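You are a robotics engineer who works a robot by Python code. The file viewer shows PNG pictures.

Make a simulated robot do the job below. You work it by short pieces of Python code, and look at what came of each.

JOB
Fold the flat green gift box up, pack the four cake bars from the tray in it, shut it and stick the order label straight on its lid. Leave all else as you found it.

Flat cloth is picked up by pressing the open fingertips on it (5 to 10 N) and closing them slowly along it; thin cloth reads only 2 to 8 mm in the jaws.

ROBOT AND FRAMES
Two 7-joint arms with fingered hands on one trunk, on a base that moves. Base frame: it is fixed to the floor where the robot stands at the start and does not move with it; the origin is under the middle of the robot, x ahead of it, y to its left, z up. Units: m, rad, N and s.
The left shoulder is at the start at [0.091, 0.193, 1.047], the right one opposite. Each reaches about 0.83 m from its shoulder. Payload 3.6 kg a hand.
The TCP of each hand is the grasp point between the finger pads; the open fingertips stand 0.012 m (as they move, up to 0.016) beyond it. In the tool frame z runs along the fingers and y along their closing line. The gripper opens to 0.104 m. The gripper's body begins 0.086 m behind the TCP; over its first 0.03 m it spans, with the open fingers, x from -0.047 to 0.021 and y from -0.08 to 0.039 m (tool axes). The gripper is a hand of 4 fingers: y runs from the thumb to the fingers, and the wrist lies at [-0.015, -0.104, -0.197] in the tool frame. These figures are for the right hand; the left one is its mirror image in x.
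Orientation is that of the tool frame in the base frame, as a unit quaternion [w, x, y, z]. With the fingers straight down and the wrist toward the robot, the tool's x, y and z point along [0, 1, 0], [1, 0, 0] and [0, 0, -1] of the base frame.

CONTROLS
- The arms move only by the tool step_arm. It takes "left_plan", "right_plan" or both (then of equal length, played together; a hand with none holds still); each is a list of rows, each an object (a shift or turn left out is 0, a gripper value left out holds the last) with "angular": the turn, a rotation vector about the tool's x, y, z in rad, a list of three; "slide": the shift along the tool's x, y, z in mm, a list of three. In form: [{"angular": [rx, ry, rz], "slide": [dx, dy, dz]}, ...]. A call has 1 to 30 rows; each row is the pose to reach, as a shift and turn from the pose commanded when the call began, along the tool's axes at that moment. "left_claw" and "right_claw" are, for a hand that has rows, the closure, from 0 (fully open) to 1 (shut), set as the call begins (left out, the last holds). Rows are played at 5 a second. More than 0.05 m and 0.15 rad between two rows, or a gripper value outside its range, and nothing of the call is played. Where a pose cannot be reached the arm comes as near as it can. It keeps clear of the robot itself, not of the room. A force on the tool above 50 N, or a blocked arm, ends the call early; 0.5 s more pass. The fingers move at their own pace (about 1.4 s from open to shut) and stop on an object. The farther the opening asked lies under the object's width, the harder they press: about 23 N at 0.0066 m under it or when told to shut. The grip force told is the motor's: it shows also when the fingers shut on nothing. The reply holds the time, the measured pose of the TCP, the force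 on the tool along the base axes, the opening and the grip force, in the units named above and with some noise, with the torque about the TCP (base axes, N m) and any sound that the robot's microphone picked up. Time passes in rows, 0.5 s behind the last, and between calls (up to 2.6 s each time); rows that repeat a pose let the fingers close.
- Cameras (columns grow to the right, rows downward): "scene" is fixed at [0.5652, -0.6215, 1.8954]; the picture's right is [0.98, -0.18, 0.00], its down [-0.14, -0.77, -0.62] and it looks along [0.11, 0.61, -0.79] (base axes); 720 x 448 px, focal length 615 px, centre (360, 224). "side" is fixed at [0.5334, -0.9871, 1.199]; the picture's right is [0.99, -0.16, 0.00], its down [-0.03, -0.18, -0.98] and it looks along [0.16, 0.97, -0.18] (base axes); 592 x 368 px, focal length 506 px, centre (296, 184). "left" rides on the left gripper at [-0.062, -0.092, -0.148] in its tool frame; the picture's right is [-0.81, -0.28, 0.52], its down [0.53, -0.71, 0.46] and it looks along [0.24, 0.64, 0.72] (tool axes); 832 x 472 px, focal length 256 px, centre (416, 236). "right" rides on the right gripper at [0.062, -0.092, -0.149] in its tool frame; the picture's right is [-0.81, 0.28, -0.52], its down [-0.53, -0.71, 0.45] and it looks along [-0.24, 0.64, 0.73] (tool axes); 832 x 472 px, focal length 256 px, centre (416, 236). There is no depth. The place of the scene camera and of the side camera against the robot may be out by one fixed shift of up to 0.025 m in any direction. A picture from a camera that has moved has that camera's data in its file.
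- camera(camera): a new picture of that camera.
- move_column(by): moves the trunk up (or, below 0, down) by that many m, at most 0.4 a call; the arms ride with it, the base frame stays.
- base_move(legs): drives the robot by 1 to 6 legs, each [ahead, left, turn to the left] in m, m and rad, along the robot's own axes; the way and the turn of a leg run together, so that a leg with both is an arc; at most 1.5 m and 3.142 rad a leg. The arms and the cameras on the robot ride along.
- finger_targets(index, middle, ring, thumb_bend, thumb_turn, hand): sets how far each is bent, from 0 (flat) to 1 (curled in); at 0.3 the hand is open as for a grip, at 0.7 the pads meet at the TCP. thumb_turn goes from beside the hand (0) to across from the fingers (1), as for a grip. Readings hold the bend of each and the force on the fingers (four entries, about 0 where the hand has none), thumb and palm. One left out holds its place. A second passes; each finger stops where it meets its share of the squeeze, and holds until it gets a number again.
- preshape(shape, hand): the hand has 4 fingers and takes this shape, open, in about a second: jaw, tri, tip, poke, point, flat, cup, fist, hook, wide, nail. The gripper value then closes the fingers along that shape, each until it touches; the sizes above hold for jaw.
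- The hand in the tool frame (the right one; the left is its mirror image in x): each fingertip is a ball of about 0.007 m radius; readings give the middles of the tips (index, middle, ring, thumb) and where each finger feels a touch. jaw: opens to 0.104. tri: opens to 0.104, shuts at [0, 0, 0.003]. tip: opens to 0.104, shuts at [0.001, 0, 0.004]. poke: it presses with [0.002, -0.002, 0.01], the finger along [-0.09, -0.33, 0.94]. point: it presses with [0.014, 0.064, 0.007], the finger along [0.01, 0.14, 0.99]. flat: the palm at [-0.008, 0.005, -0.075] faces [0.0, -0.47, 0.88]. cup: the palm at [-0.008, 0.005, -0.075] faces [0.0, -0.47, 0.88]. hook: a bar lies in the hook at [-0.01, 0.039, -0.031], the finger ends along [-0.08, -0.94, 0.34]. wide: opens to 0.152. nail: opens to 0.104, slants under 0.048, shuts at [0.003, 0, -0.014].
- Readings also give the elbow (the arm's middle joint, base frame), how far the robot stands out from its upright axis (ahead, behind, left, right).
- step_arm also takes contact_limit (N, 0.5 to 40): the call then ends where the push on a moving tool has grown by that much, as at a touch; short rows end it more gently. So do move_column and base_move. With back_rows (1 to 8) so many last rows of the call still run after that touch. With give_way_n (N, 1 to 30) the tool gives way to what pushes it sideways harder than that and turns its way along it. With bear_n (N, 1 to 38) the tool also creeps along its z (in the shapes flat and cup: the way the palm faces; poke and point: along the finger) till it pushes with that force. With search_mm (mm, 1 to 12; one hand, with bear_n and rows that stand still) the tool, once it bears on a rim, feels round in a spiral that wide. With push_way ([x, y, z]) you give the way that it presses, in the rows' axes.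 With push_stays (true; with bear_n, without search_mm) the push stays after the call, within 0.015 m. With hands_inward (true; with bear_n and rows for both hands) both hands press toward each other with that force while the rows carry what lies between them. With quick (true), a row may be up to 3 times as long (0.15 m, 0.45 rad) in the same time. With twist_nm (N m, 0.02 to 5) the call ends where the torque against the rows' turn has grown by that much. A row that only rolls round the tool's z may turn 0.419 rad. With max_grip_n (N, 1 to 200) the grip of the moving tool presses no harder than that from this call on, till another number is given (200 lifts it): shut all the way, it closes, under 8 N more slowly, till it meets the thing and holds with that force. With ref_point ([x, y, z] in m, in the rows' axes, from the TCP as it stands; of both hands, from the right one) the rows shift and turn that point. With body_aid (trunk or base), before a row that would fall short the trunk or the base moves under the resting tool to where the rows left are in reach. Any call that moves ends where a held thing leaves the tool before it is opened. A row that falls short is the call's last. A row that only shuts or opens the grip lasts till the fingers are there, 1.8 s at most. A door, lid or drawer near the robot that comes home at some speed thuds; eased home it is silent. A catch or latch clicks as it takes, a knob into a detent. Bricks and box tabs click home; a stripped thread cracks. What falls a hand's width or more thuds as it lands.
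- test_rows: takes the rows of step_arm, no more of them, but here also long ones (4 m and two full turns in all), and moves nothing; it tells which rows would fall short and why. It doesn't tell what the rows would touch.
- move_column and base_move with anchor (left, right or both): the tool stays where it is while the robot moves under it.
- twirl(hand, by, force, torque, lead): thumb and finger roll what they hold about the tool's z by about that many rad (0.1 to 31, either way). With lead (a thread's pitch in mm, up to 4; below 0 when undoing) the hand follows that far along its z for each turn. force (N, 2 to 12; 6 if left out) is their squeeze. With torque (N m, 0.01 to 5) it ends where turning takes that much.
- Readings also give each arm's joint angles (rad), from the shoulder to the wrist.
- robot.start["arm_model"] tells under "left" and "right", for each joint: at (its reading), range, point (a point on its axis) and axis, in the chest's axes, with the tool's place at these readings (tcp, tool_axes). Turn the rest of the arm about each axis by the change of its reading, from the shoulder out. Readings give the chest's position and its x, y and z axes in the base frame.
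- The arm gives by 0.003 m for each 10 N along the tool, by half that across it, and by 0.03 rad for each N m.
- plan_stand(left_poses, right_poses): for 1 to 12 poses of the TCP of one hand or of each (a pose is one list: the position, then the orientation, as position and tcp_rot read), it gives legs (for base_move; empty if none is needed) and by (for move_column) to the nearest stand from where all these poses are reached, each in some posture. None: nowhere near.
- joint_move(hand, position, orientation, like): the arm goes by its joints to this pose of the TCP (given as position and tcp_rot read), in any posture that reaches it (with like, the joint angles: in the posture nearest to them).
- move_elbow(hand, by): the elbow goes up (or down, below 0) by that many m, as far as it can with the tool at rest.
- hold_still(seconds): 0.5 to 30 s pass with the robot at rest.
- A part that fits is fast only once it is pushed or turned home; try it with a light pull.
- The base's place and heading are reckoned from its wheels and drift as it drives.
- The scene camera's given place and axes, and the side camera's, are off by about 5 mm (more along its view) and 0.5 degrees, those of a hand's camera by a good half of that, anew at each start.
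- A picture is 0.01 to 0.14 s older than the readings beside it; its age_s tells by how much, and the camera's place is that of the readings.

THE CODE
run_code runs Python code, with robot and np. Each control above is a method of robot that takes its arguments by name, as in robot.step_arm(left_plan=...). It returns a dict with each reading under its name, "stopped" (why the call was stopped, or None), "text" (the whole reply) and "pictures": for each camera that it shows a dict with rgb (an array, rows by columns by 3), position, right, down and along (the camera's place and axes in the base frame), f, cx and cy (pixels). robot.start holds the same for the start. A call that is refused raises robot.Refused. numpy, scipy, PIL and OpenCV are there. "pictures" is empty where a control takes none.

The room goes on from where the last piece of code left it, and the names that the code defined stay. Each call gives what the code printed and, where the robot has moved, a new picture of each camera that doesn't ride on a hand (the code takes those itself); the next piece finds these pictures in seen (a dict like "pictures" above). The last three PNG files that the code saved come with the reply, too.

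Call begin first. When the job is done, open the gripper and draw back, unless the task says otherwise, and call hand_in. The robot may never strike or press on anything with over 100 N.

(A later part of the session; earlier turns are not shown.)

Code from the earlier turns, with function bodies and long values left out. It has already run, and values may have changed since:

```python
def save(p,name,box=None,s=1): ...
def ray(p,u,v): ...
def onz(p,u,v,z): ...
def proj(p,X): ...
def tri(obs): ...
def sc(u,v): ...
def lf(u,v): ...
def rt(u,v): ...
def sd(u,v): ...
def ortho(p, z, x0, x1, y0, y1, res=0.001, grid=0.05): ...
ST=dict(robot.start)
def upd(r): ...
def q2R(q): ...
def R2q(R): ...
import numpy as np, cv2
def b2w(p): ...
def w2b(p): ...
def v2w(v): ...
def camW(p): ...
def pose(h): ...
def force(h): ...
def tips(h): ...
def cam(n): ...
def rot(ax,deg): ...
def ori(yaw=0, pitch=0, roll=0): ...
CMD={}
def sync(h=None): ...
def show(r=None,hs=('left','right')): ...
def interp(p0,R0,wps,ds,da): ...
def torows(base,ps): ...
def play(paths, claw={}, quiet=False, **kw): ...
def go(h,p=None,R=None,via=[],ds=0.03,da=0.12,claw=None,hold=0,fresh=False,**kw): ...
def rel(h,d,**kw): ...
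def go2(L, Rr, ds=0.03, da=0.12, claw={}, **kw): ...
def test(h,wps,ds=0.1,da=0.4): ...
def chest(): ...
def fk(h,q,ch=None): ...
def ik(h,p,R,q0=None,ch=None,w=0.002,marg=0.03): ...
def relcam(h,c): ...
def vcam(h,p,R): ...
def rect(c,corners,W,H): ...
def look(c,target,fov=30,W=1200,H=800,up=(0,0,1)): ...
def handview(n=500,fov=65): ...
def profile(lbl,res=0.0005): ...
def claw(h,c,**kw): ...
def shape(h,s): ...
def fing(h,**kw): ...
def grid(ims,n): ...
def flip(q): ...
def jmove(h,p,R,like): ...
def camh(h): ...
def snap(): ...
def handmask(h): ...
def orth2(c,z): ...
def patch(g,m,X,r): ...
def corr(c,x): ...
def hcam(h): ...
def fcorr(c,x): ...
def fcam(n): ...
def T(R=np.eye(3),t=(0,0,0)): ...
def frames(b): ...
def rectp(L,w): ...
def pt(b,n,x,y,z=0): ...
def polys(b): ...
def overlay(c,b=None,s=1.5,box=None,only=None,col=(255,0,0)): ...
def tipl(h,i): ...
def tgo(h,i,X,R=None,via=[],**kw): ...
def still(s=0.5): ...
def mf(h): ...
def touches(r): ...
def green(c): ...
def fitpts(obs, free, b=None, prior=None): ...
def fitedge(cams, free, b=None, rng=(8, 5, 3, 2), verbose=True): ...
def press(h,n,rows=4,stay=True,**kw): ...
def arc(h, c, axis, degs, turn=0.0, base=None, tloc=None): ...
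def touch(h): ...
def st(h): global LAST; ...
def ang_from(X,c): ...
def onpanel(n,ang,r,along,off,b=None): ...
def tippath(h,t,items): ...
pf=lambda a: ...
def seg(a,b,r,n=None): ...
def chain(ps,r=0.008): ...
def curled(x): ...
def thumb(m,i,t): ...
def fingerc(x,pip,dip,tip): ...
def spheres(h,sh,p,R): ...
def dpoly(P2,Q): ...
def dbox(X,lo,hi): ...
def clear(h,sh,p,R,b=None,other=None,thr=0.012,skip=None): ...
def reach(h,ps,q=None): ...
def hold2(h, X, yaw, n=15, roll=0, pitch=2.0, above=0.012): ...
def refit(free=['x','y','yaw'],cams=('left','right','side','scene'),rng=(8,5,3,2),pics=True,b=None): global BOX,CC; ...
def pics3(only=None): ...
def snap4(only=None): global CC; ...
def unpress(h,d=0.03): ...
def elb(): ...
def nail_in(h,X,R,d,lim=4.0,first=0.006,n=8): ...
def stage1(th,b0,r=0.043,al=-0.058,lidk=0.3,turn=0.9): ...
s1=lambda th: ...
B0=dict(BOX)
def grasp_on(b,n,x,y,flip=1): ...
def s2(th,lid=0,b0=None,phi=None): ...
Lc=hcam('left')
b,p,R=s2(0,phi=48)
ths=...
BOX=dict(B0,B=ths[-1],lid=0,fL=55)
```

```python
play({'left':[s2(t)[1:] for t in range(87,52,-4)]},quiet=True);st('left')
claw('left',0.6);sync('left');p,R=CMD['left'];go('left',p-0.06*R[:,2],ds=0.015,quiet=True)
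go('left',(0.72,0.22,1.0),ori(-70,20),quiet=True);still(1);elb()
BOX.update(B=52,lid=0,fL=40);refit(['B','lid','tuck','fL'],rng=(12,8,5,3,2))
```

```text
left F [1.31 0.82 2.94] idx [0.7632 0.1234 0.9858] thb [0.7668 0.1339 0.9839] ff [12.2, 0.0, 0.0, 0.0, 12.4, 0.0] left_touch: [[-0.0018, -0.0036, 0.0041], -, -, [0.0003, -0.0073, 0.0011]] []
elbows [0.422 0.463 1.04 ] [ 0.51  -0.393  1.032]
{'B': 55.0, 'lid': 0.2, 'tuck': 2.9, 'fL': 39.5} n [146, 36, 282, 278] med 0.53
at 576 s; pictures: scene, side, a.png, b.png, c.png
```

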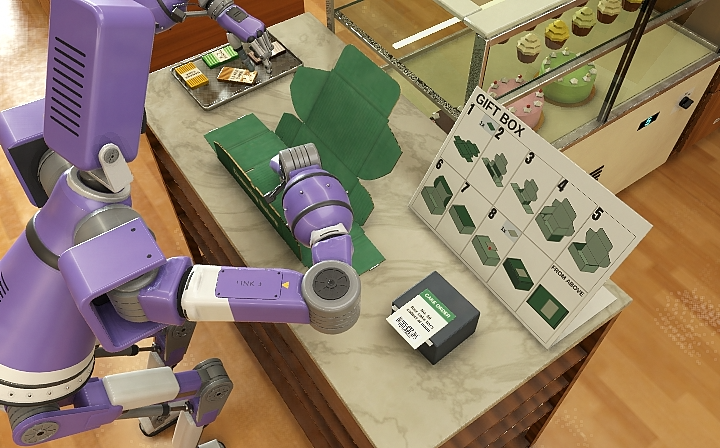

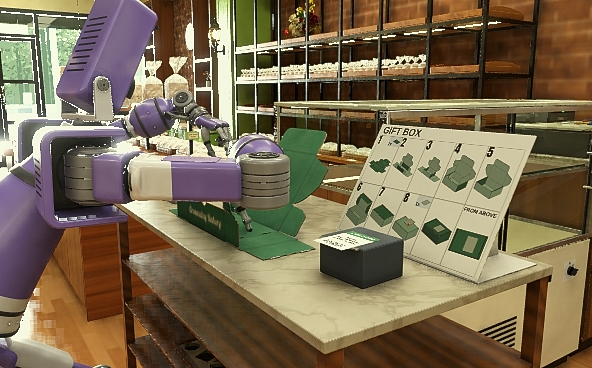

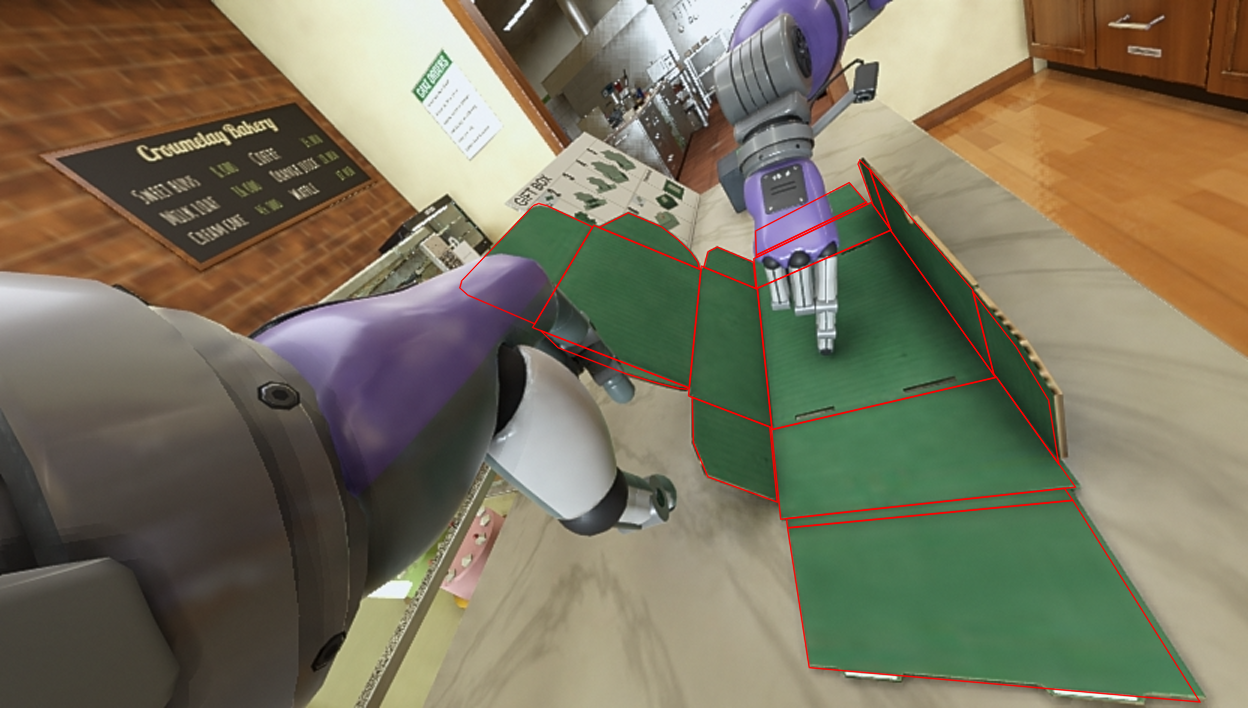

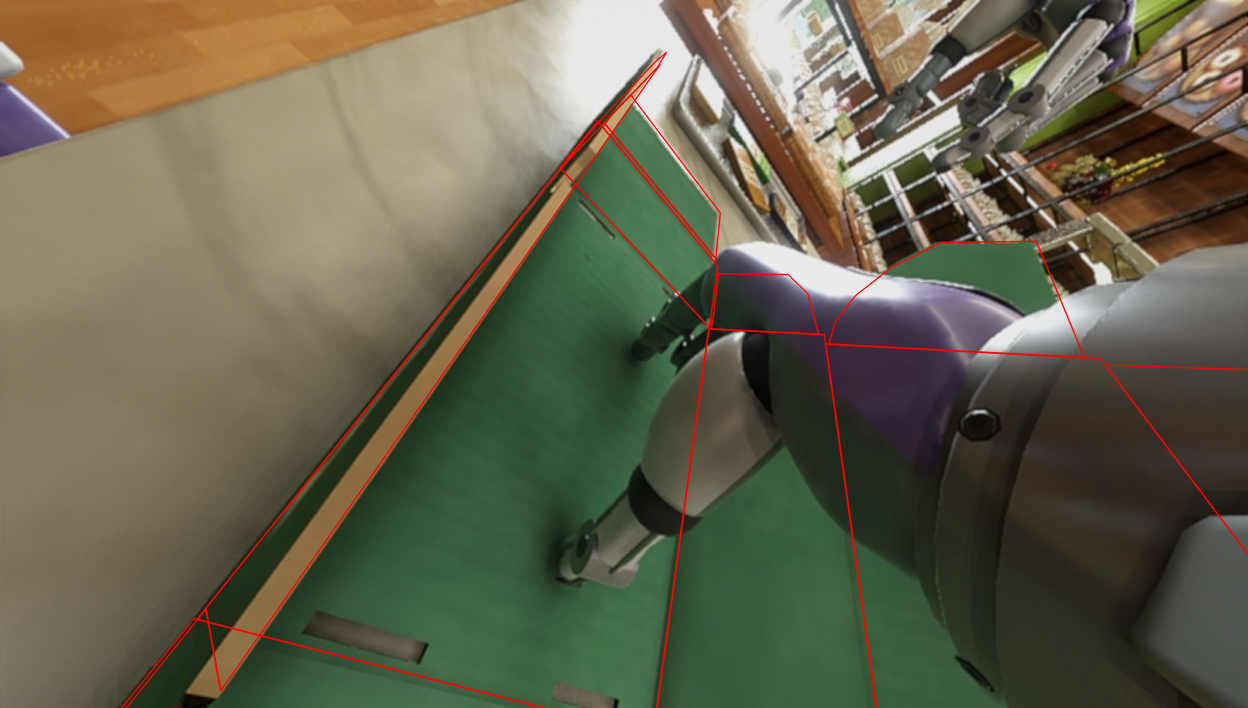

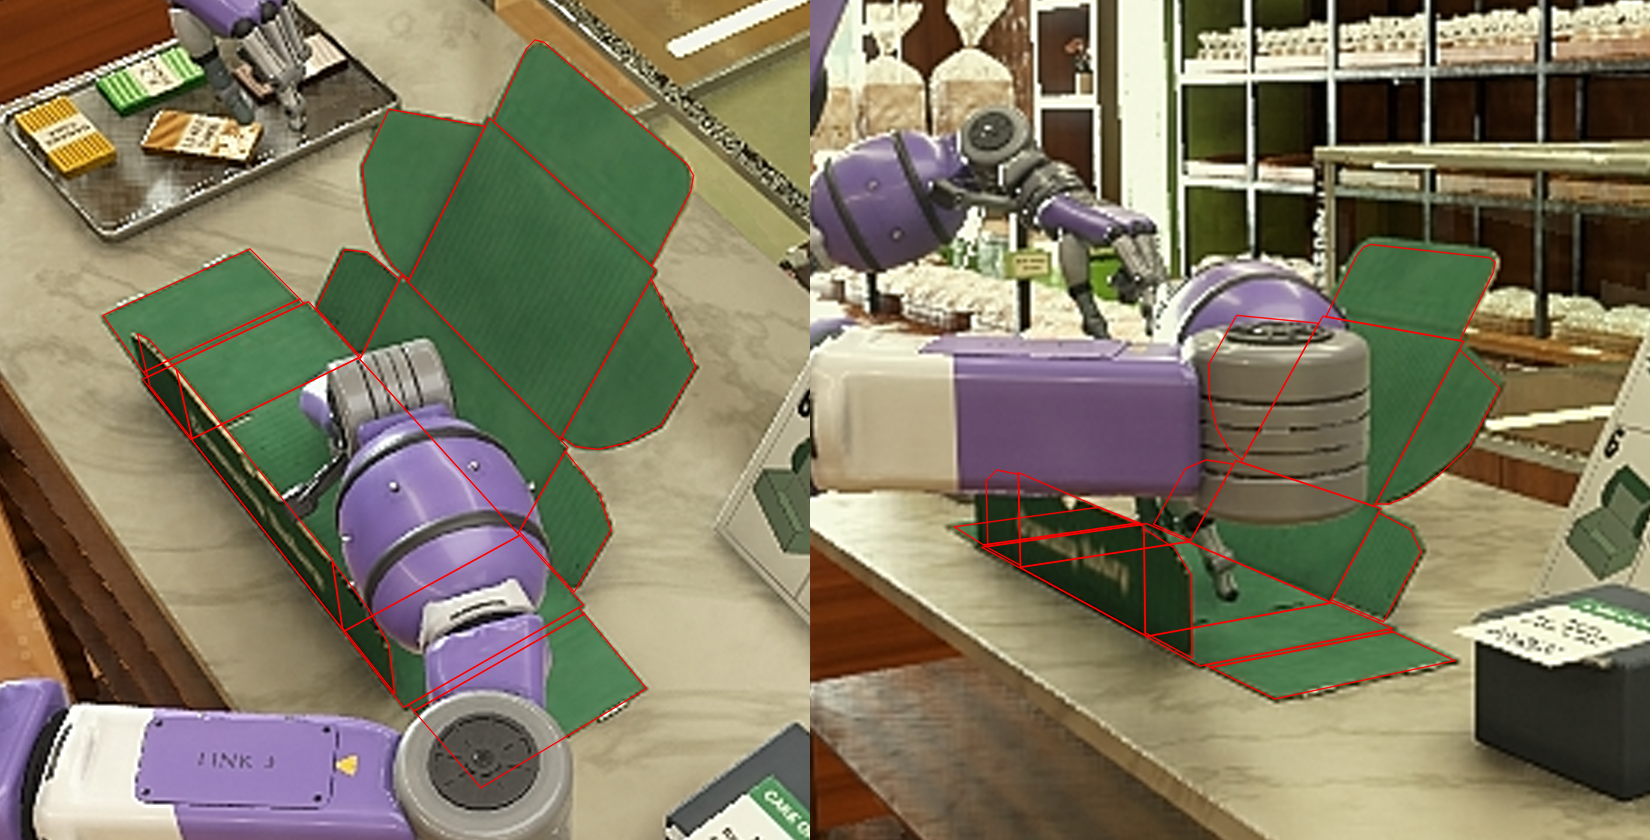

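```python
B0=dict(BOX,lid=0)
tP=np.array([-0.0132,0.0612,0.0017])
def minclear(h,sh,p,R,b,skip,other=None):
    o=clear(h,sh,p,R,b,other,thr=0.05,skip=skip)
    return min([(v[0],k) for k,v in o.items()]+[(50,'')])
skipP=[tP,tP+[0,-0.001,-0.008]]
def s3(th,r=0.084,y=0.065,lid=0): 
    b=dict(B0,B=th,lid=lid); return b,pt(b,'lid',r-0.0775,y,-0.0088)
for th in(50,75,100,120,137):
    b,X=s3(th);res=[]
    for yw in(-80,-90,-100,-110,-120):
        for pt_ in(10,20,30,40,50):
            for rl in(-30,-15,0,15,30,45):
                R=rot('y',-rl)@ori(yw,pt_);p=X-R@tP
                c=minclear('left','point',p,R,b,skipP)
                W=p+R@[0.015,-0.104,-0.197]; d=np.linalg.norm(W-[0.27,0.19,1.04])
                if d<0.6 and W[2]>0.96: res.append((c,yw,pt_,rl,round(d,2),round(W[2],2)))
    res.sort(key=lambda r:-r[0][0]);print(th,X);[print('   ',r) for r in res[:6]]
Rh=ori(80,1.3);ph=np.array([0.635,-0.235,0.855])
for th in(100,120,137): print(clear('right','tip',ph,Rh,s3(th)[0],thr=0.03))
```

```text
50 [0.7723 0.0596 0.8997]
    ((-6, 'fL'), -90, 30, -30, np.float64(0.59), np.float64(0.96))
    ((-8, 'fL'), -90, 10, 45, np.float64(0.41), np.float64(1.04))
    ((-8, 'fL'), -100, 20, 45, np.float64(0.47), np.float64(1.04))
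    ((-9, 'fL'), -80, 10, 30, np.float64(0.42), np.float64(1.04))
    ((-9, 'fL'), -80, 10, 45, np.float64(0.39), np.float64(1.01))
    ((-9, 'fL'), -80, 20, 45, np.float64(0.42), np.float64(0.98))
75 [0.7418 0.0595 0.9199]
    ((4, 'fL'), -100, 30, -30, np.float64(0.59), np.float64(0.96))
    ((1, 'fL'), -100, 20, -15, np.float64(0.58), np.float64(1.03))
    ((1, 'lid'), -100, 30, -15, np.float64(0.57), np.float64(0.99))
    ((1, 'lid'), -110, 40, 0, np.float64(0.6), np.float64(0.97))
    ((0, 'lid'), -90, 10, -30, np.float64(0.58), np.float64(1.05))
    ((0, 'fL'), -100, 10, -15, np.float64(0.58), np.float64(1.07))
100 [0.7057 0.0593 0.9253]
    ((12, 'lid'), -110, 20, -30, np.float64(0.6), np.float64(0.99))
    ((11, 'lid'), -100, 10, -30, np.float64(0.58), np.float64(1.04))
    ((10, 'fL'), -90, 10, -30, np.float64(0.55), np.float64(1.06))
    ((10, 'lid'), -100, 20, -30, np.float64(0.57), np.float64(1.0))
    ((9, 'lid'), -110, 20, -15, np.float64(0.57), np.float64(1.02))
    ((9, 'lid'), -110, 30, -15, np.float64(0.57), np.float64(0.98))
120 [0.6772 0.0592 0.9181]
    ((16, 'lid'), -120, 10, -30, np.float64(0.6), np.float64(1.0))
    ((15, 'lid'), -110, 10, -30, np.float64(0.57), np.float64(1.02))
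    ((15, 'lid'), -120, 20, -30, np.float64(0.6), np.float64(0.96))
    ((14, 'lid'), -90, 10, -30, np.float64(0.52), np.float64(1.05))
    ((14, 'lid'), -100, 10, -30, np.float64(0.55), np.float64(1.03))
    ((14, 'lid'), -110, 20, -30, np.float64(0.57), np.float64(0.98))
137 [0.6562 0.0592 0.9047]
    ((16, 'lid'), -90, 10, -30, np.float64(0.5), np.float64(1.04))
    ((16, 'lid'), -100, 10, -30, np.float64(0.53), np.float64(1.02))
    ((16, 'lid'), -110, 10, -30, np.float64(0.55), np.float64(1.0))
    ((16, 'lid'), -120, 10, -30, np.float64(0.58), np.float64(0.99))
    ((16, 'lid'), -120, 10, -15, np.float64(0.55), np.float64(1.03))
    ((15, 'lid'), -80, 10, -30, np.float64(0.47), np.float64(1.05))
{'sR': (3, [2, 54, 4]), 'rR': (9, [2, 54, 4]), 'iR': (10, [0, -59, 2]), 'table': (4, [0, -59, 2]), 'printer': (28, [-12, -72, -135])}
{'eBR': (25, [-28, 27, -36]), 'sR': (3, [2, 54, 4]), 'rR': (9, [2, 54, 4]), 'iR': (10, [0, -59, 2]), 'fR': (28, [8, 26, -83]), 'table': (4, [0, -59, 2]), 'printer': (28, [-12, -72, -135])}
{'eBR': (22, [2, 44, -22]), 'sR': (3, [2, 54, 4]), 'rR': (9, [2, 54, 4]), 'iR': (10, [0, -59, 2]), 'fR': (25, [8, 26, -83]), 'table': (4, [0, -59, 2]), 'printer': (28, [-12, -72, -135])}
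at 576 s; pictures: none, as the robot has not moved
```

```python
def s3p(th):
    r=np.interp(th,[55,90,120],[0.10,0.086,0.082]); b,X=s3(th,r=r,y=0.072)
    R=rot('y',np.interp(th,[50,100],[15,22]))@ori(np.interp(th,[50,80],[-90,-99]),np.interp(th,[50,75,100,137],[38,28,16,10]))
    return b,X,R
for th in(48,55,65,75,90,110,137):
    b,X,R=s3p(th);p=X-R@tP
    print(th,clear('left','point',p,R,b,skip=skipP,thr=0.008),reach('left',[(p,R)]),(p+R@[0.015,-0.104,-0.197]).round(3))
unpress('right',0.05)
go('right',(0.635,-0.10,0.95),ori(85,1.3),quiet=True);sync('right')
go('right',(0.635,-0.235,0.90),ori(80,1.3),via=[((0.635,-0.235,0.95),ori(80,1.3))],quiet=True);sync('right')
claw('right',0.25);print(ST['right_fingertips'])
hold2('right',(0.635,-0.225,0.843),80,30,pitch=1.3);elb()
```

```text
48 {'lid': (-10, [-13, 53, -30]), 'fL': (-9, [-13, 51, -36])} (np.float64(0.0), array([ 1.88,  0.56, -1.1 ,  0.76,  2.49, -1.5 , -1.28])) [0.826 0.319 0.955]
55 {'lid': (-7, [-13, 53, -30]), 'fL': (-7, [-13, 51, -36])} (np.float64(0.0), array([ 1.9 ,  0.57, -1.11,  0.79,  2.48, -1.53, -1.24])) [0.827 0.316 0.97 ]
65 {'lid': (-2, [-13, 51, -36]), 'fL': (-2, [-13, 51, -36])} (np.float64(0.0), array([ 1.94,  0.56, -1.14,  0.8 ,  2.46, -1.59, -1.2 ])) [0.829 0.309 0.988]
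75 {'lid': (1, [-13, 57, -16]), 'fL': (4, [-13, 51, -36])} (np.float64(0.0), array([ 1.98,  0.56, -1.16,  0.81,  2.44, -1.65, -1.18])) [0.831 0.3   1.002]
90 {'lid': (6, [-13, 57, -16])} (np.float64(0.0), array([ 2.01,  0.59, -1.21,  0.92,  2.4 , -1.68, -1.1 ])) [0.824 0.284 1.024]
110 {} (np.float64(0.0), array([ 2.03,  0.65, -1.24,  1.1 ,  2.36, -1.65, -1.  ])) [0.804 0.269 1.04 ]
137 {} (np.float64(0.0), array([ 2.01,  0.74, -1.27,  1.32,  2.33, -1.58, -0.94])) [0.775 0.257 1.036]
[[-0.0002, 0.0454, 0.0037], [-0.0093, -0.0038, -0.0467], [-0.0245, -0.0077, -0.054], [-0.0004, -0.0448, 0.0028]]
right F [-1.06 -1.48 28.71] idx [ 0.6434 -0.181   0.8504] thb [ 0.6272 -0.2707  0.852 ] ff [9.9, 0.0, 0.0, 0.0, 19.0, 0.0] right_touch: [[0.0028, 0.0466, 0.0127], -, -, [0.0041, -0.0539, 0.0094]] []
elbows [0.424 0.463 1.041] [ 0.384 -0.483  1.028]
at 593 s; pictures: scene, side
```

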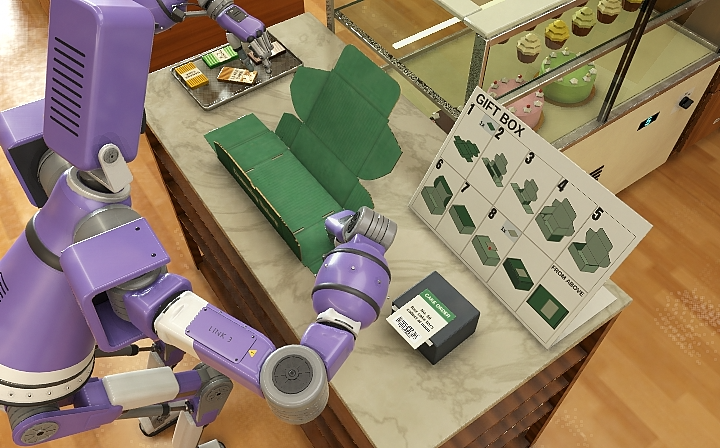

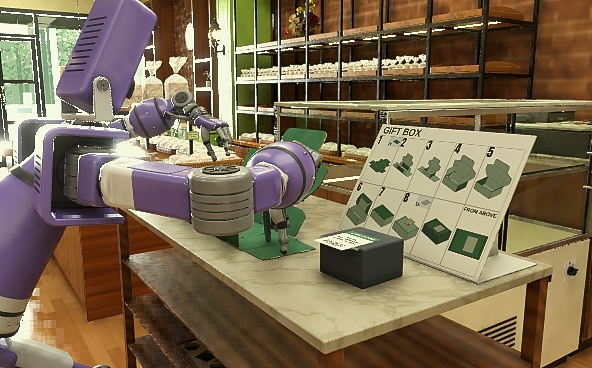

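```python
shape('left','point');print(ST['left_fingertips'][0]);tP=tipl('left',0)
b,X,R=s3p(46)
for dy in(0.12,0.08,0.04,0): print(clear('left','point',X+[0,dy,dy*0.3]-R@tP,R,B0,thr=0.02),reach('left',[(X+[0,dy,dy*0.3]-R@tP,R)]))
sync('left')
tgo('left',0,X+[0,0.13,0.04],R,via=[((0.76,0.22,1.0),ori(-85,25))],quiet=True,ds=0.02);sync('left');elb()
```

```text
[-0.014, 0.0661, -0.0015]
{} (np.float64(0.0089), array([ 2.05,  0.51, -1.09,  0.2 ,  2.42, -1.92, -1.46]))
{} (np.float64(0.0002), array([ 1.99,  0.52, -1.1 ,  0.38,  2.47, -1.8 , -1.4 ]))
{'lid': (16, [-13, 61, 2]), 'fL': (16, [-13, 61, 2])} (np.float64(0.0001), array([ 1.92,  0.57, -1.09,  0.62,  2.49, -1.63, -1.33]))
{'B': (18, [-19, 33, -26]), 'lid': (10, [-13, 51, -36]), 'eBL': (18, [-17, 18, -29]), 'fL': (10, [-13, 51, -36])} (np.float64(0.0), array([ 1.87,  0.55, -1.1 ,  0.74,  2.49, -1.51, -1.3 ]))
!! off target left 0.0226 0.096
elbows [0.548 0.337 1.026] [ 0.384 -0.483  1.028]
at 597 s; pictures: scene, side
```

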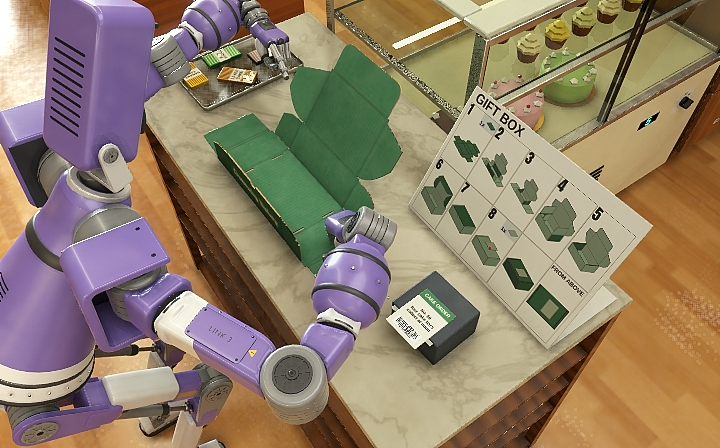

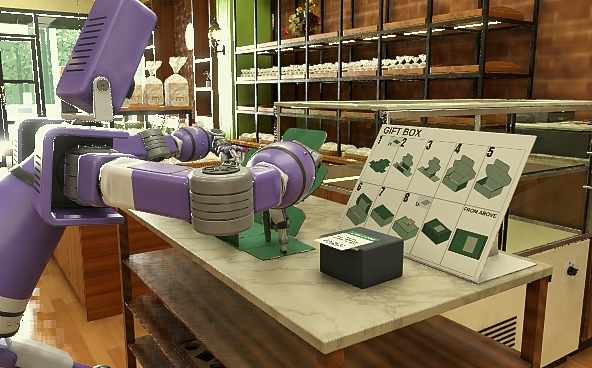

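```python
_play=play
def play(paths,claw={},quiet=False,check=True,**kw):
    if check:
        for h,ps in paths.items():
            idx=np.unique(np.linspace(0,len(ps)-1,min(len(ps),30)).round().astype(int))
            t=robot.test_rows(**{h+'_plan':torows(CMD[h],[ps[i] for i in idx])})['text']
            if not t.startswith('every row'): raise RuntimeError(h+': '+t[:400])
    r=_play(paths,claw,quiet,**kw)
    for h in paths:
        e=b2w(ST[h+'_elbow'])
        if e[2]<0.965 and e[0]>0.38: print('!! low elbow',h,e.round(3))
    return r
sync('left');print(tips('left')[0],ST['left_joint angles'])
Ra=ori(-85,36)
way=[(X+[-0.01,0.125,0.035],Ra),(X+[0,0.07,0.015],rot('y',6)@Ra),(X+[0,0.03,0.005],R),(X,R)]
for a,A in way: print(clear('left','point',a-A@tP,A,B0,thr=0.02),reach('left',[(a-A@tP,A)]))
tgo('left',0,*way[0],quiet=True,ds=0.015);sync('left');elb()
tgo('left',0,*way[-1],via=way[1:-1],quiet=True,ds=0.012);st('left');elb()
```

```text
[0.7762 0.2051 0.9588] [2.101, 0.562, -1.073, 0.251, 2.358, -1.925, -1.459]
{} (np.float64(0.0001), array([ 1.89,  0.8 , -0.98,  0.8 ,  2.44, -1.59, -1.47]))
{} (np.float64(0.0001), array([ 1.86,  0.72, -1.01,  0.86,  2.42, -1.49, -1.36]))
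{'lid': (15, [-13, 60, -10]), 'fL': (15, [-13, 60, -10])} (np.float64(0.0001), array([ 1.88,  0.55, -1.04,  0.65,  2.44, -1.61, -1.31]))
{'B': (18, [-19, 33, -26]), 'lid': (10, [-13, 51, -36]), 'eBL': (18, [-17, 18, -29]), 'fL': (10, [-13, 51, -36])} (np.float64(0.0001), array([ 1.86,  0.54, -1.04,  0.74,  2.44, -1.52, -1.28]))
elbows [0.504 0.395 0.991] [ 0.383 -0.484  1.03 ]
!! low elbow left [0.541 0.328 0.962]
left F [ 0.24  0.23 -0.02] idx [0.7879 0.0661 0.9057] thb [0.7851 0.1068 0.9093] ff [0.0, 0.1, 0.0, 0.0, 0.0, 0.1] None []
elbows [0.541 0.328 0.962] [ 0.383 -0.484  1.03 ]
at 601 s; pictures: scene, side
```

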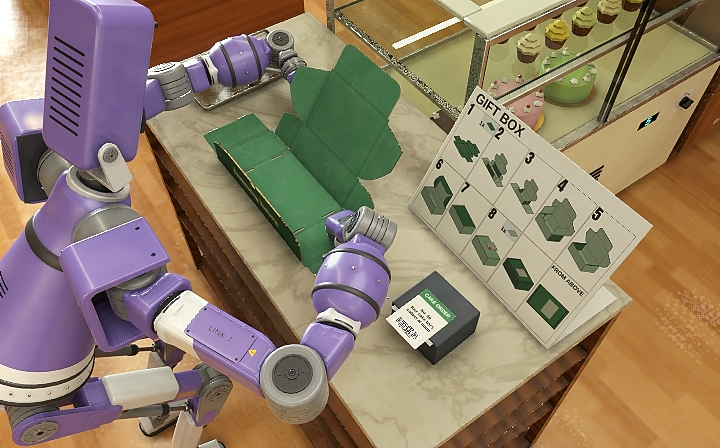

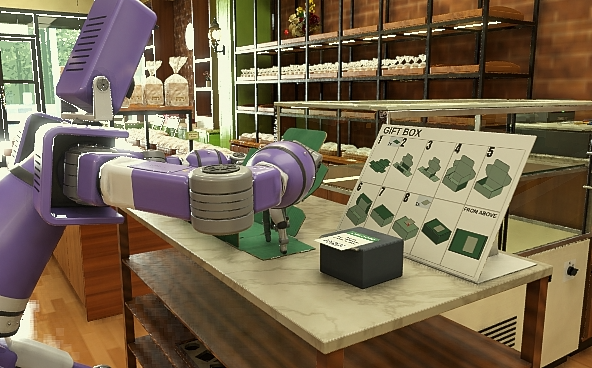

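```python
for ths in(range(49,71,3),range(73,95,3),range(97,117,3)):
    play({'left':tippath('left',tP,[s3p(t)[1:] for t in ths])},quiet=True);st('left');print(mf('right'))
    if np.linalg.norm(mf('left'))>7: break
BOX=dict(B0,B=ths[-1]-2,lid=4);refit(['B','lid','x','y','yaw'],rng=(12,8,5,3,2))
```

```text
left F [0.8  0.03 0.55] idx [0.7504 0.0689 0.9205] thb [0.7531 0.1099 0.9278] ff [0.8, 0.0, 0.0, 0.0, 0.1, 0.1] left_touch: [[-0.0207, 0.0599, -0.0166], -, -, -] []
[-0.7923 -1.0558 28.34  ]
left F [1.43 0.12 0.06] idx [0.7128 0.0693 0.9236] thb [0.7202 0.1071 0.9379] ff [1.5, 0.1, 0.0, 0.0, 0.0, 0.1] left_touch: [[-0.0192, 0.0669, 0.0053], -, -, -] []
[-1.1908 -1.1811 28.54  ]
left F [ 2.17 -0.7   1.09] idx [0.6837 0.0698 0.9165] thb [0.6928 0.1075 0.9331] ff [2.0, 0.0, 0.1, 0.0, 0.0, 0.1] left_touch: [[-0.0191, 0.0676, 0.0055], -, -, -] []
[-0.6825 -1.3922 28.57  ]
{'B': 118.4, 'lid': -3.9, 'x': 0.6371, 'y': -0.0096, 'yaw': 0.5} n [44, 66, 104, 254] med 0.58
at 608 s; pictures: scene, side, a.png, b.png, c.png
```

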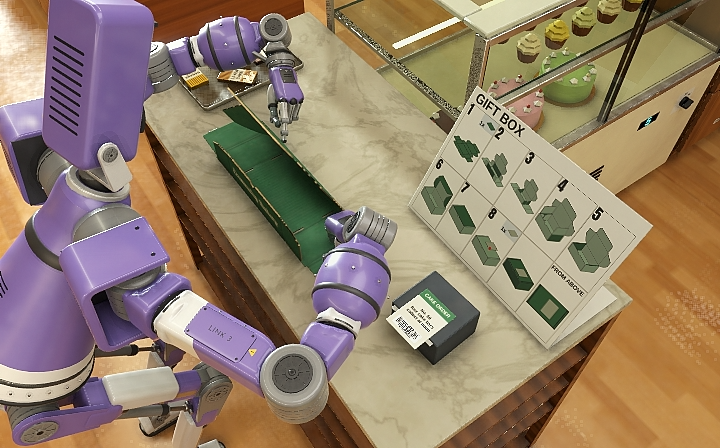

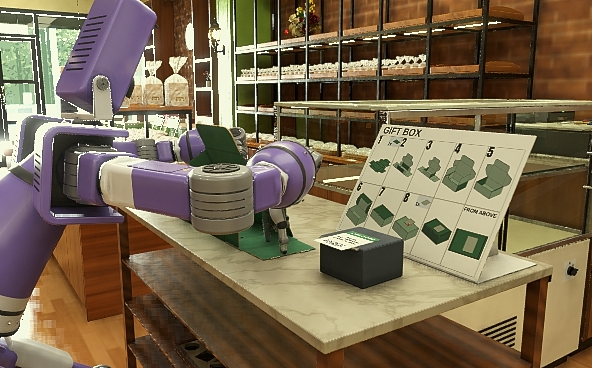

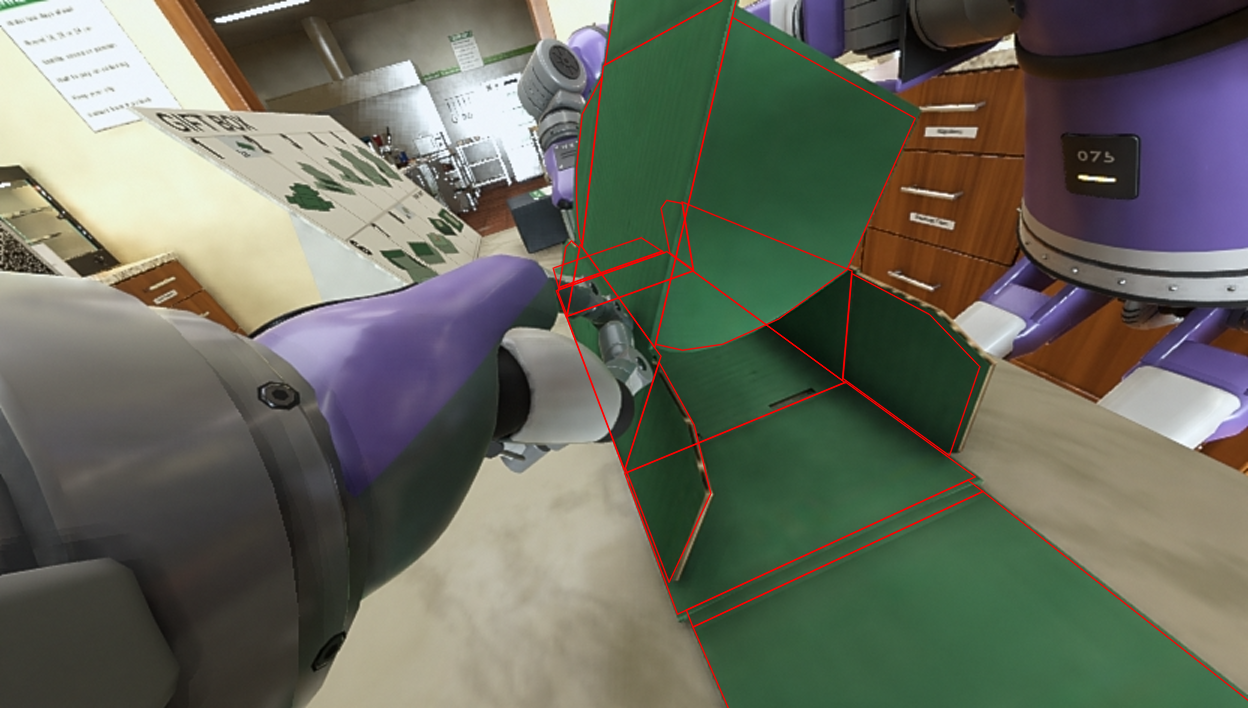

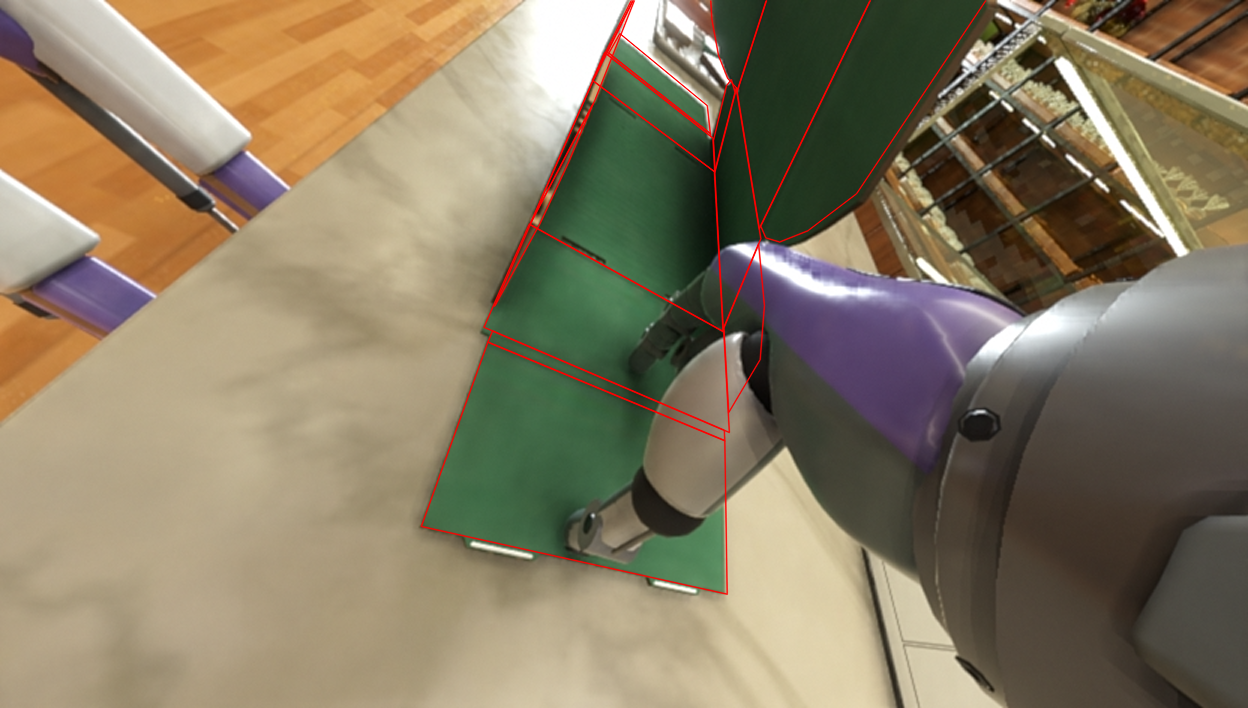

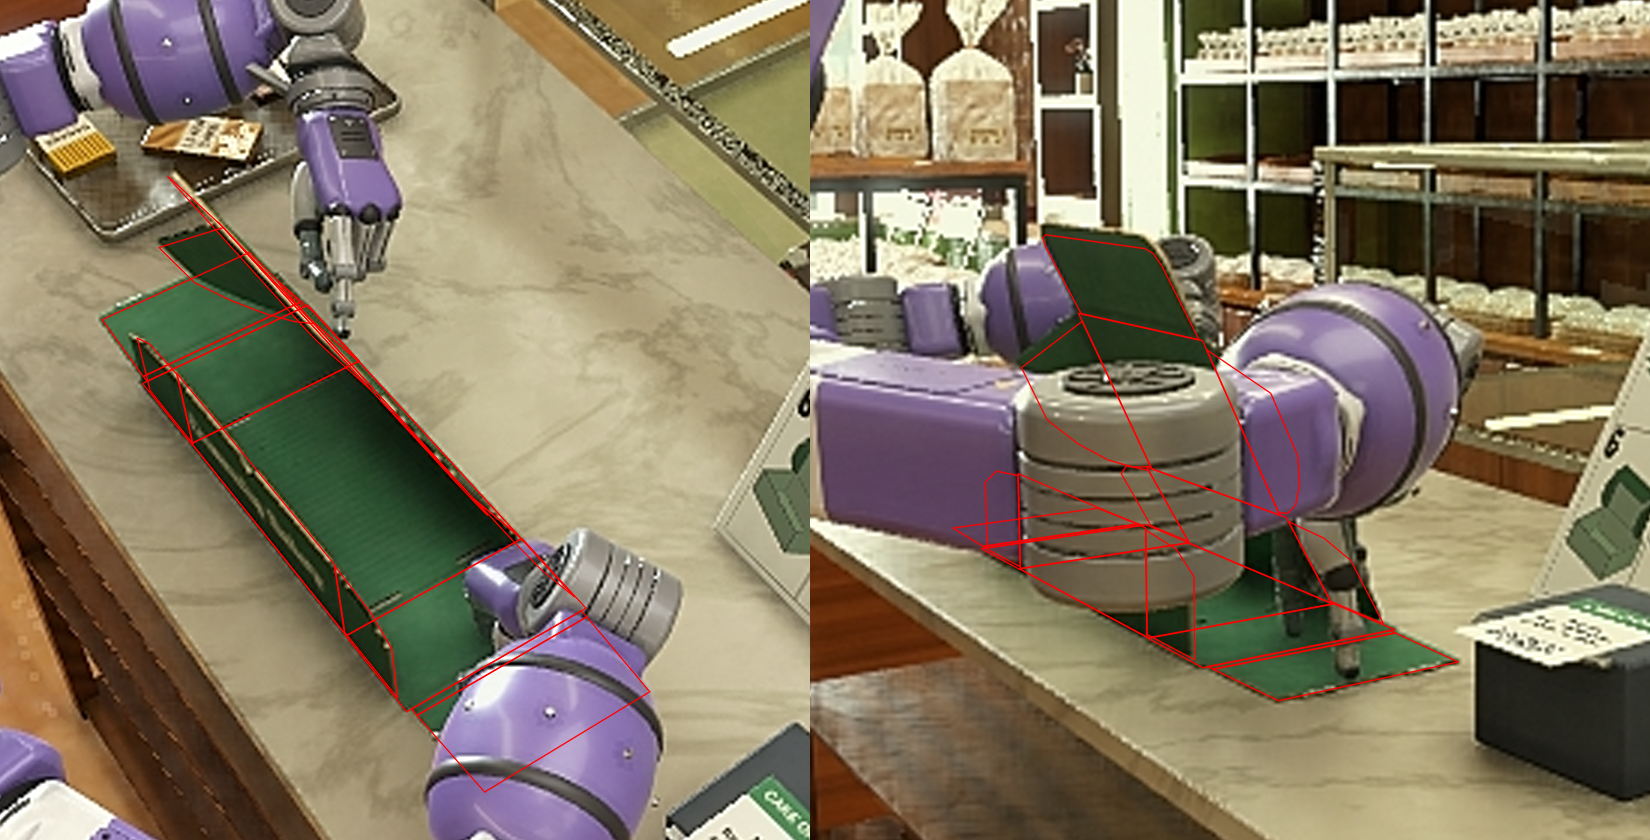

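```python
def s3q(th):
    b,X,R=s3p(th); r=np.interp(th,[115,130],[0.083,0.074]); b,X=s3(th,r=r,y=0.072); return X,R
for ths in(range(118,131,3),[132,134],[136],[138],[140]):
    play({'left':tippath('left',tP,[s3q(t) for t in ths])},quiet=True);st('left');print(ths[-1],mf('right'))
    if np.linalg.norm(mf('left'))>5.5: break
thm=ths[-1]
BOX=dict(B0,B=thm,lid=1);snap4()
play({'left':tippath('left',tP,[s3q(t) for t in range(thm-4,72,-4)])},quiet=True);still(2)
BOX=dict(B0,B=88,lid=0);refit(['B','lid','x','y','yaw'],rng=(12,8,5,3,2))
```

```text
left F [ 1.   -0.11  3.05] idx [0.6724 0.0709 0.9018] thb [0.6794 0.107  0.9198] ff [2.9, 0.0, 0.0, 0.0, 0.1, 0.1] left_touch: [[-0.0171, 0.0657, 0.0053], -, -, -] []
130 [-0.8009 -0.6668 28.75  ]
left F [ 2.4  -0.06  1.87] idx [0.6662 0.0685 0.8972] thb [0.676  0.1048 0.9155] ff [2.9, 0.0, 0.1, 0.0, 0.0, 0.0] left_touch: [[-0.0183, 0.0664, 0.0062], -, -, -] []
134 [-0.8301 -0.9945 28.96  ]
left F [3.06 0.89 2.13] idx [0.6638 0.0698 0.8963] thb [0.6736 0.106  0.9146] ff [3.2, 0.0, 0.0, 0.0, 0.0, 0.1] left_touch: [[-0.0178, 0.0661, 0.0055], -, -, -] []
136 [-1.0207 -1.0501 28.67  ]
left F [3.35 1.83 2.74] idx [0.6624 0.0695 0.8945] thb [0.6716 0.1056 0.9138] ff [4.2, 0.0, 0.0, 0.0, 0.0, 0.0] left_touch: [[-0.0185, 0.0669, 0.0048], -, -, -] []
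138 [-1.6743 -2.2355 30.44  ]
left F [3.93 1.6  4.4 ] idx [0.6606 0.0692 0.8945] thb [0.6695 0.1058 0.9127] ff [5.8, 0.0, 0.1, 0.0, 0.0, 0.0] left_touch: [[-0.0184, 0.068, 0.0047], -, -, -] []
140 [-1.3989 -1.7788 30.92  ]
{'B': 105.8, 'lid': -30.5, 'x': 0.6422, 'y': -0.0082, 'yaw': -1.2} n [33, 112, 91, 164] med 0.67
at 622 s; pictures: scene, side, a.png, b.png, c.png
```

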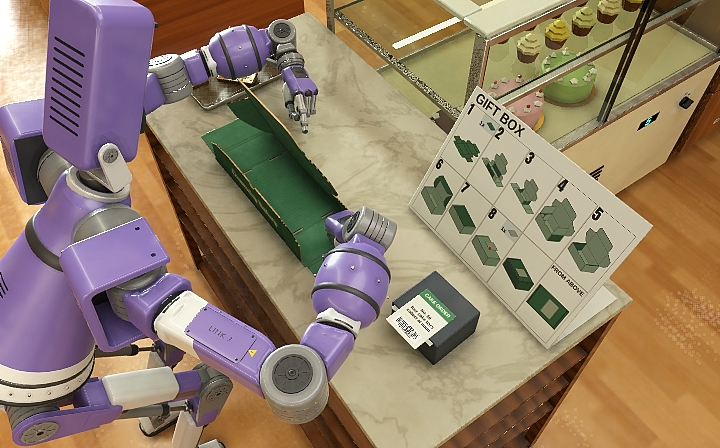

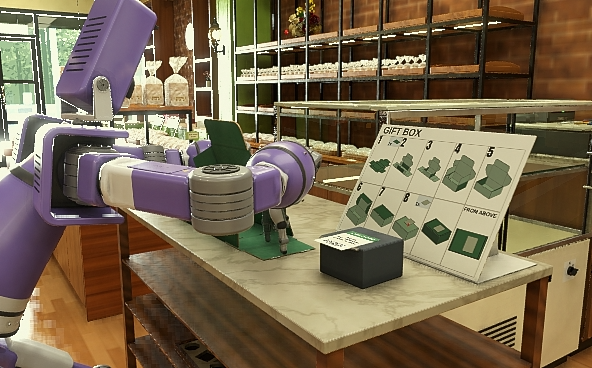

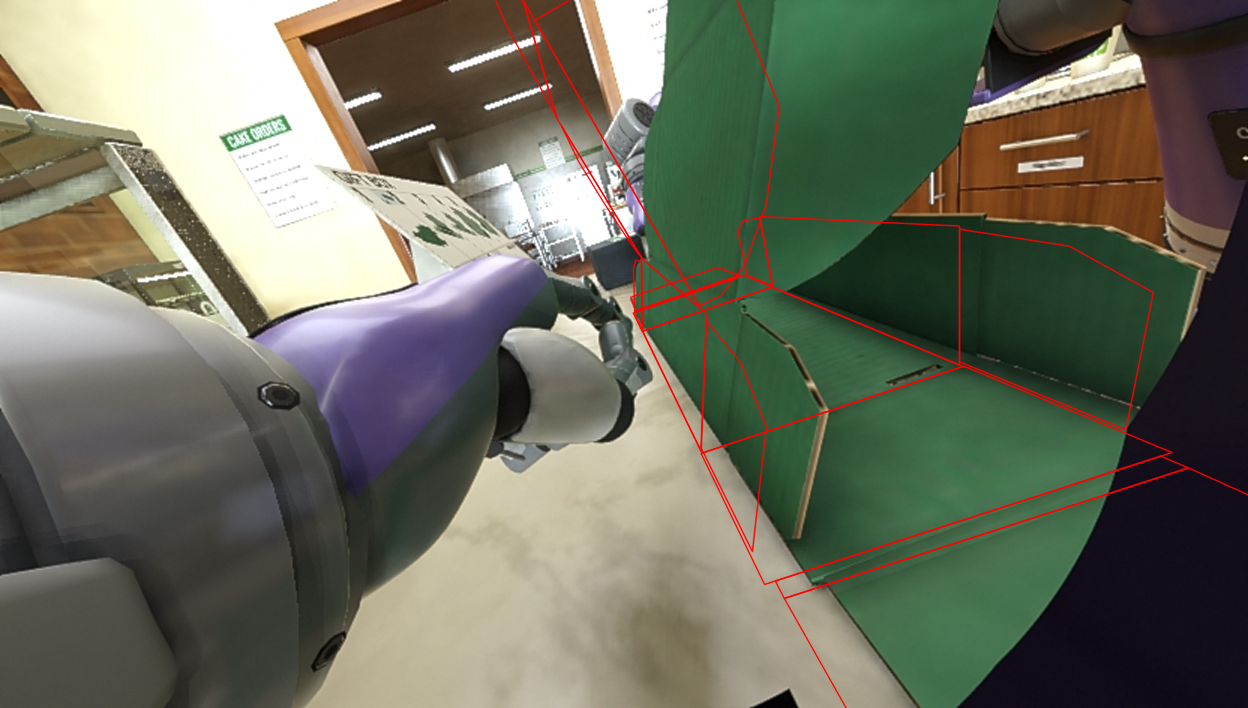

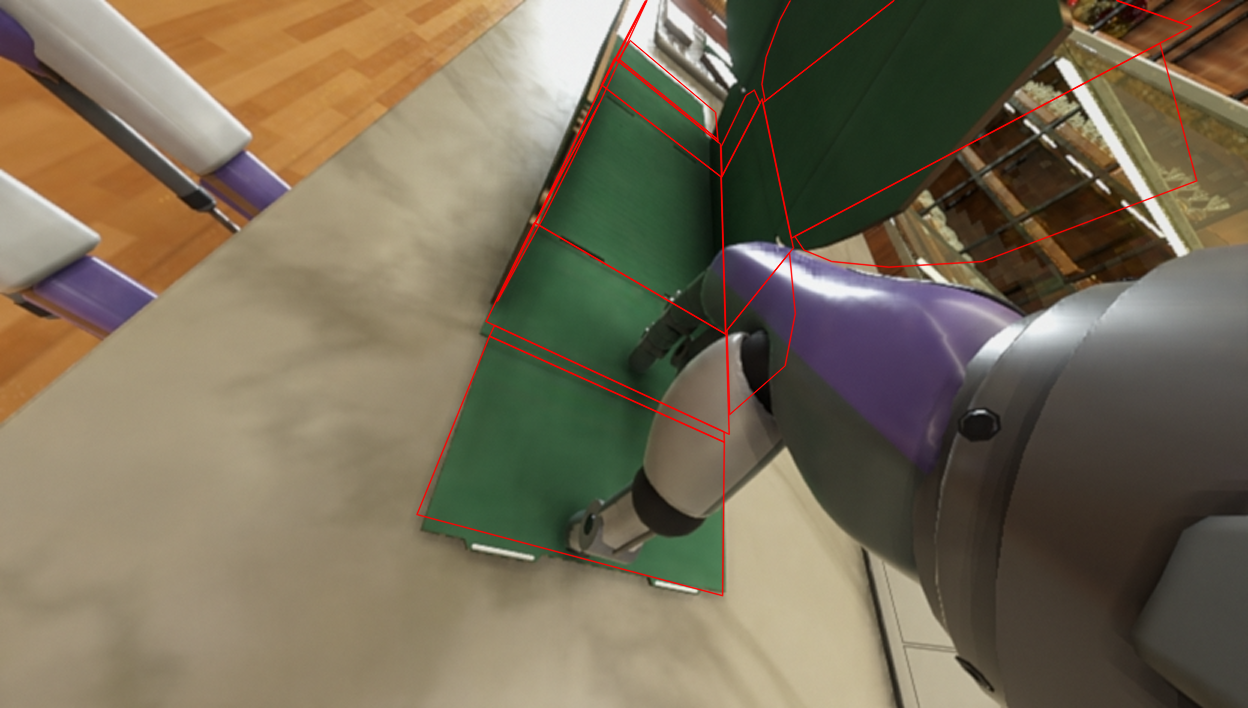

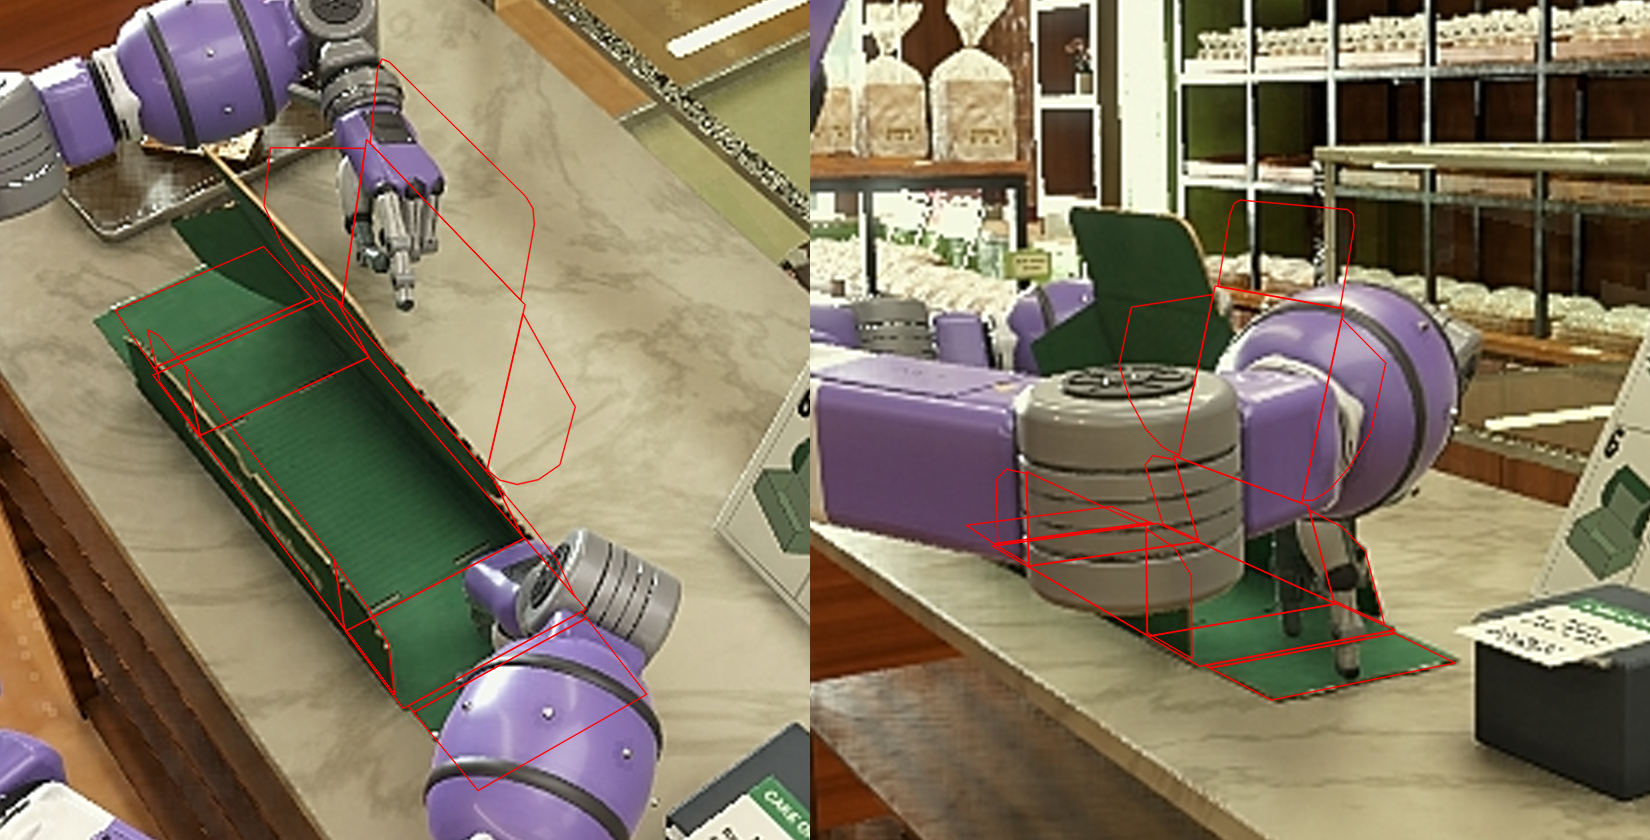

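```python
BOX=dict(B0,B=108,lid=0,yaw=1.0,x=0.636)
BOX=fitedge([CC[n] for n in CC],['B','x','y','yaw'],BOX,rng=(15,10,6,4));BOX=fitedge([CC[n] for n in CC],['B','lid','fL','x','y','yaw'],BOX,rng=(5,3,2))
still(10)
refit(['B','lid','fL','x','y','yaw'],rng=(5,3,2))
```

```text
{'B': 110.3, 'x': 0.6424, 'y': -0.0084, 'yaw': -1.0} n [99, 181, 120, 305] med 1.42
{'B': 106.0, 'lid': 6.7, 'fL': 38.9, 'x': 0.6422, 'y': -0.0069, 'yaw': -1.2} n [60, 115, 99, 251] med 0.67
{'B': 106.1, 'lid': 6.7, 'fL': 38.6, 'x': 0.6423, 'y': -0.0069, 'yaw': -1.2} n [64, 111, 99, 254] med 0.66
at 632 s; pictures: scene, side, a.png, b.png, c.png
```

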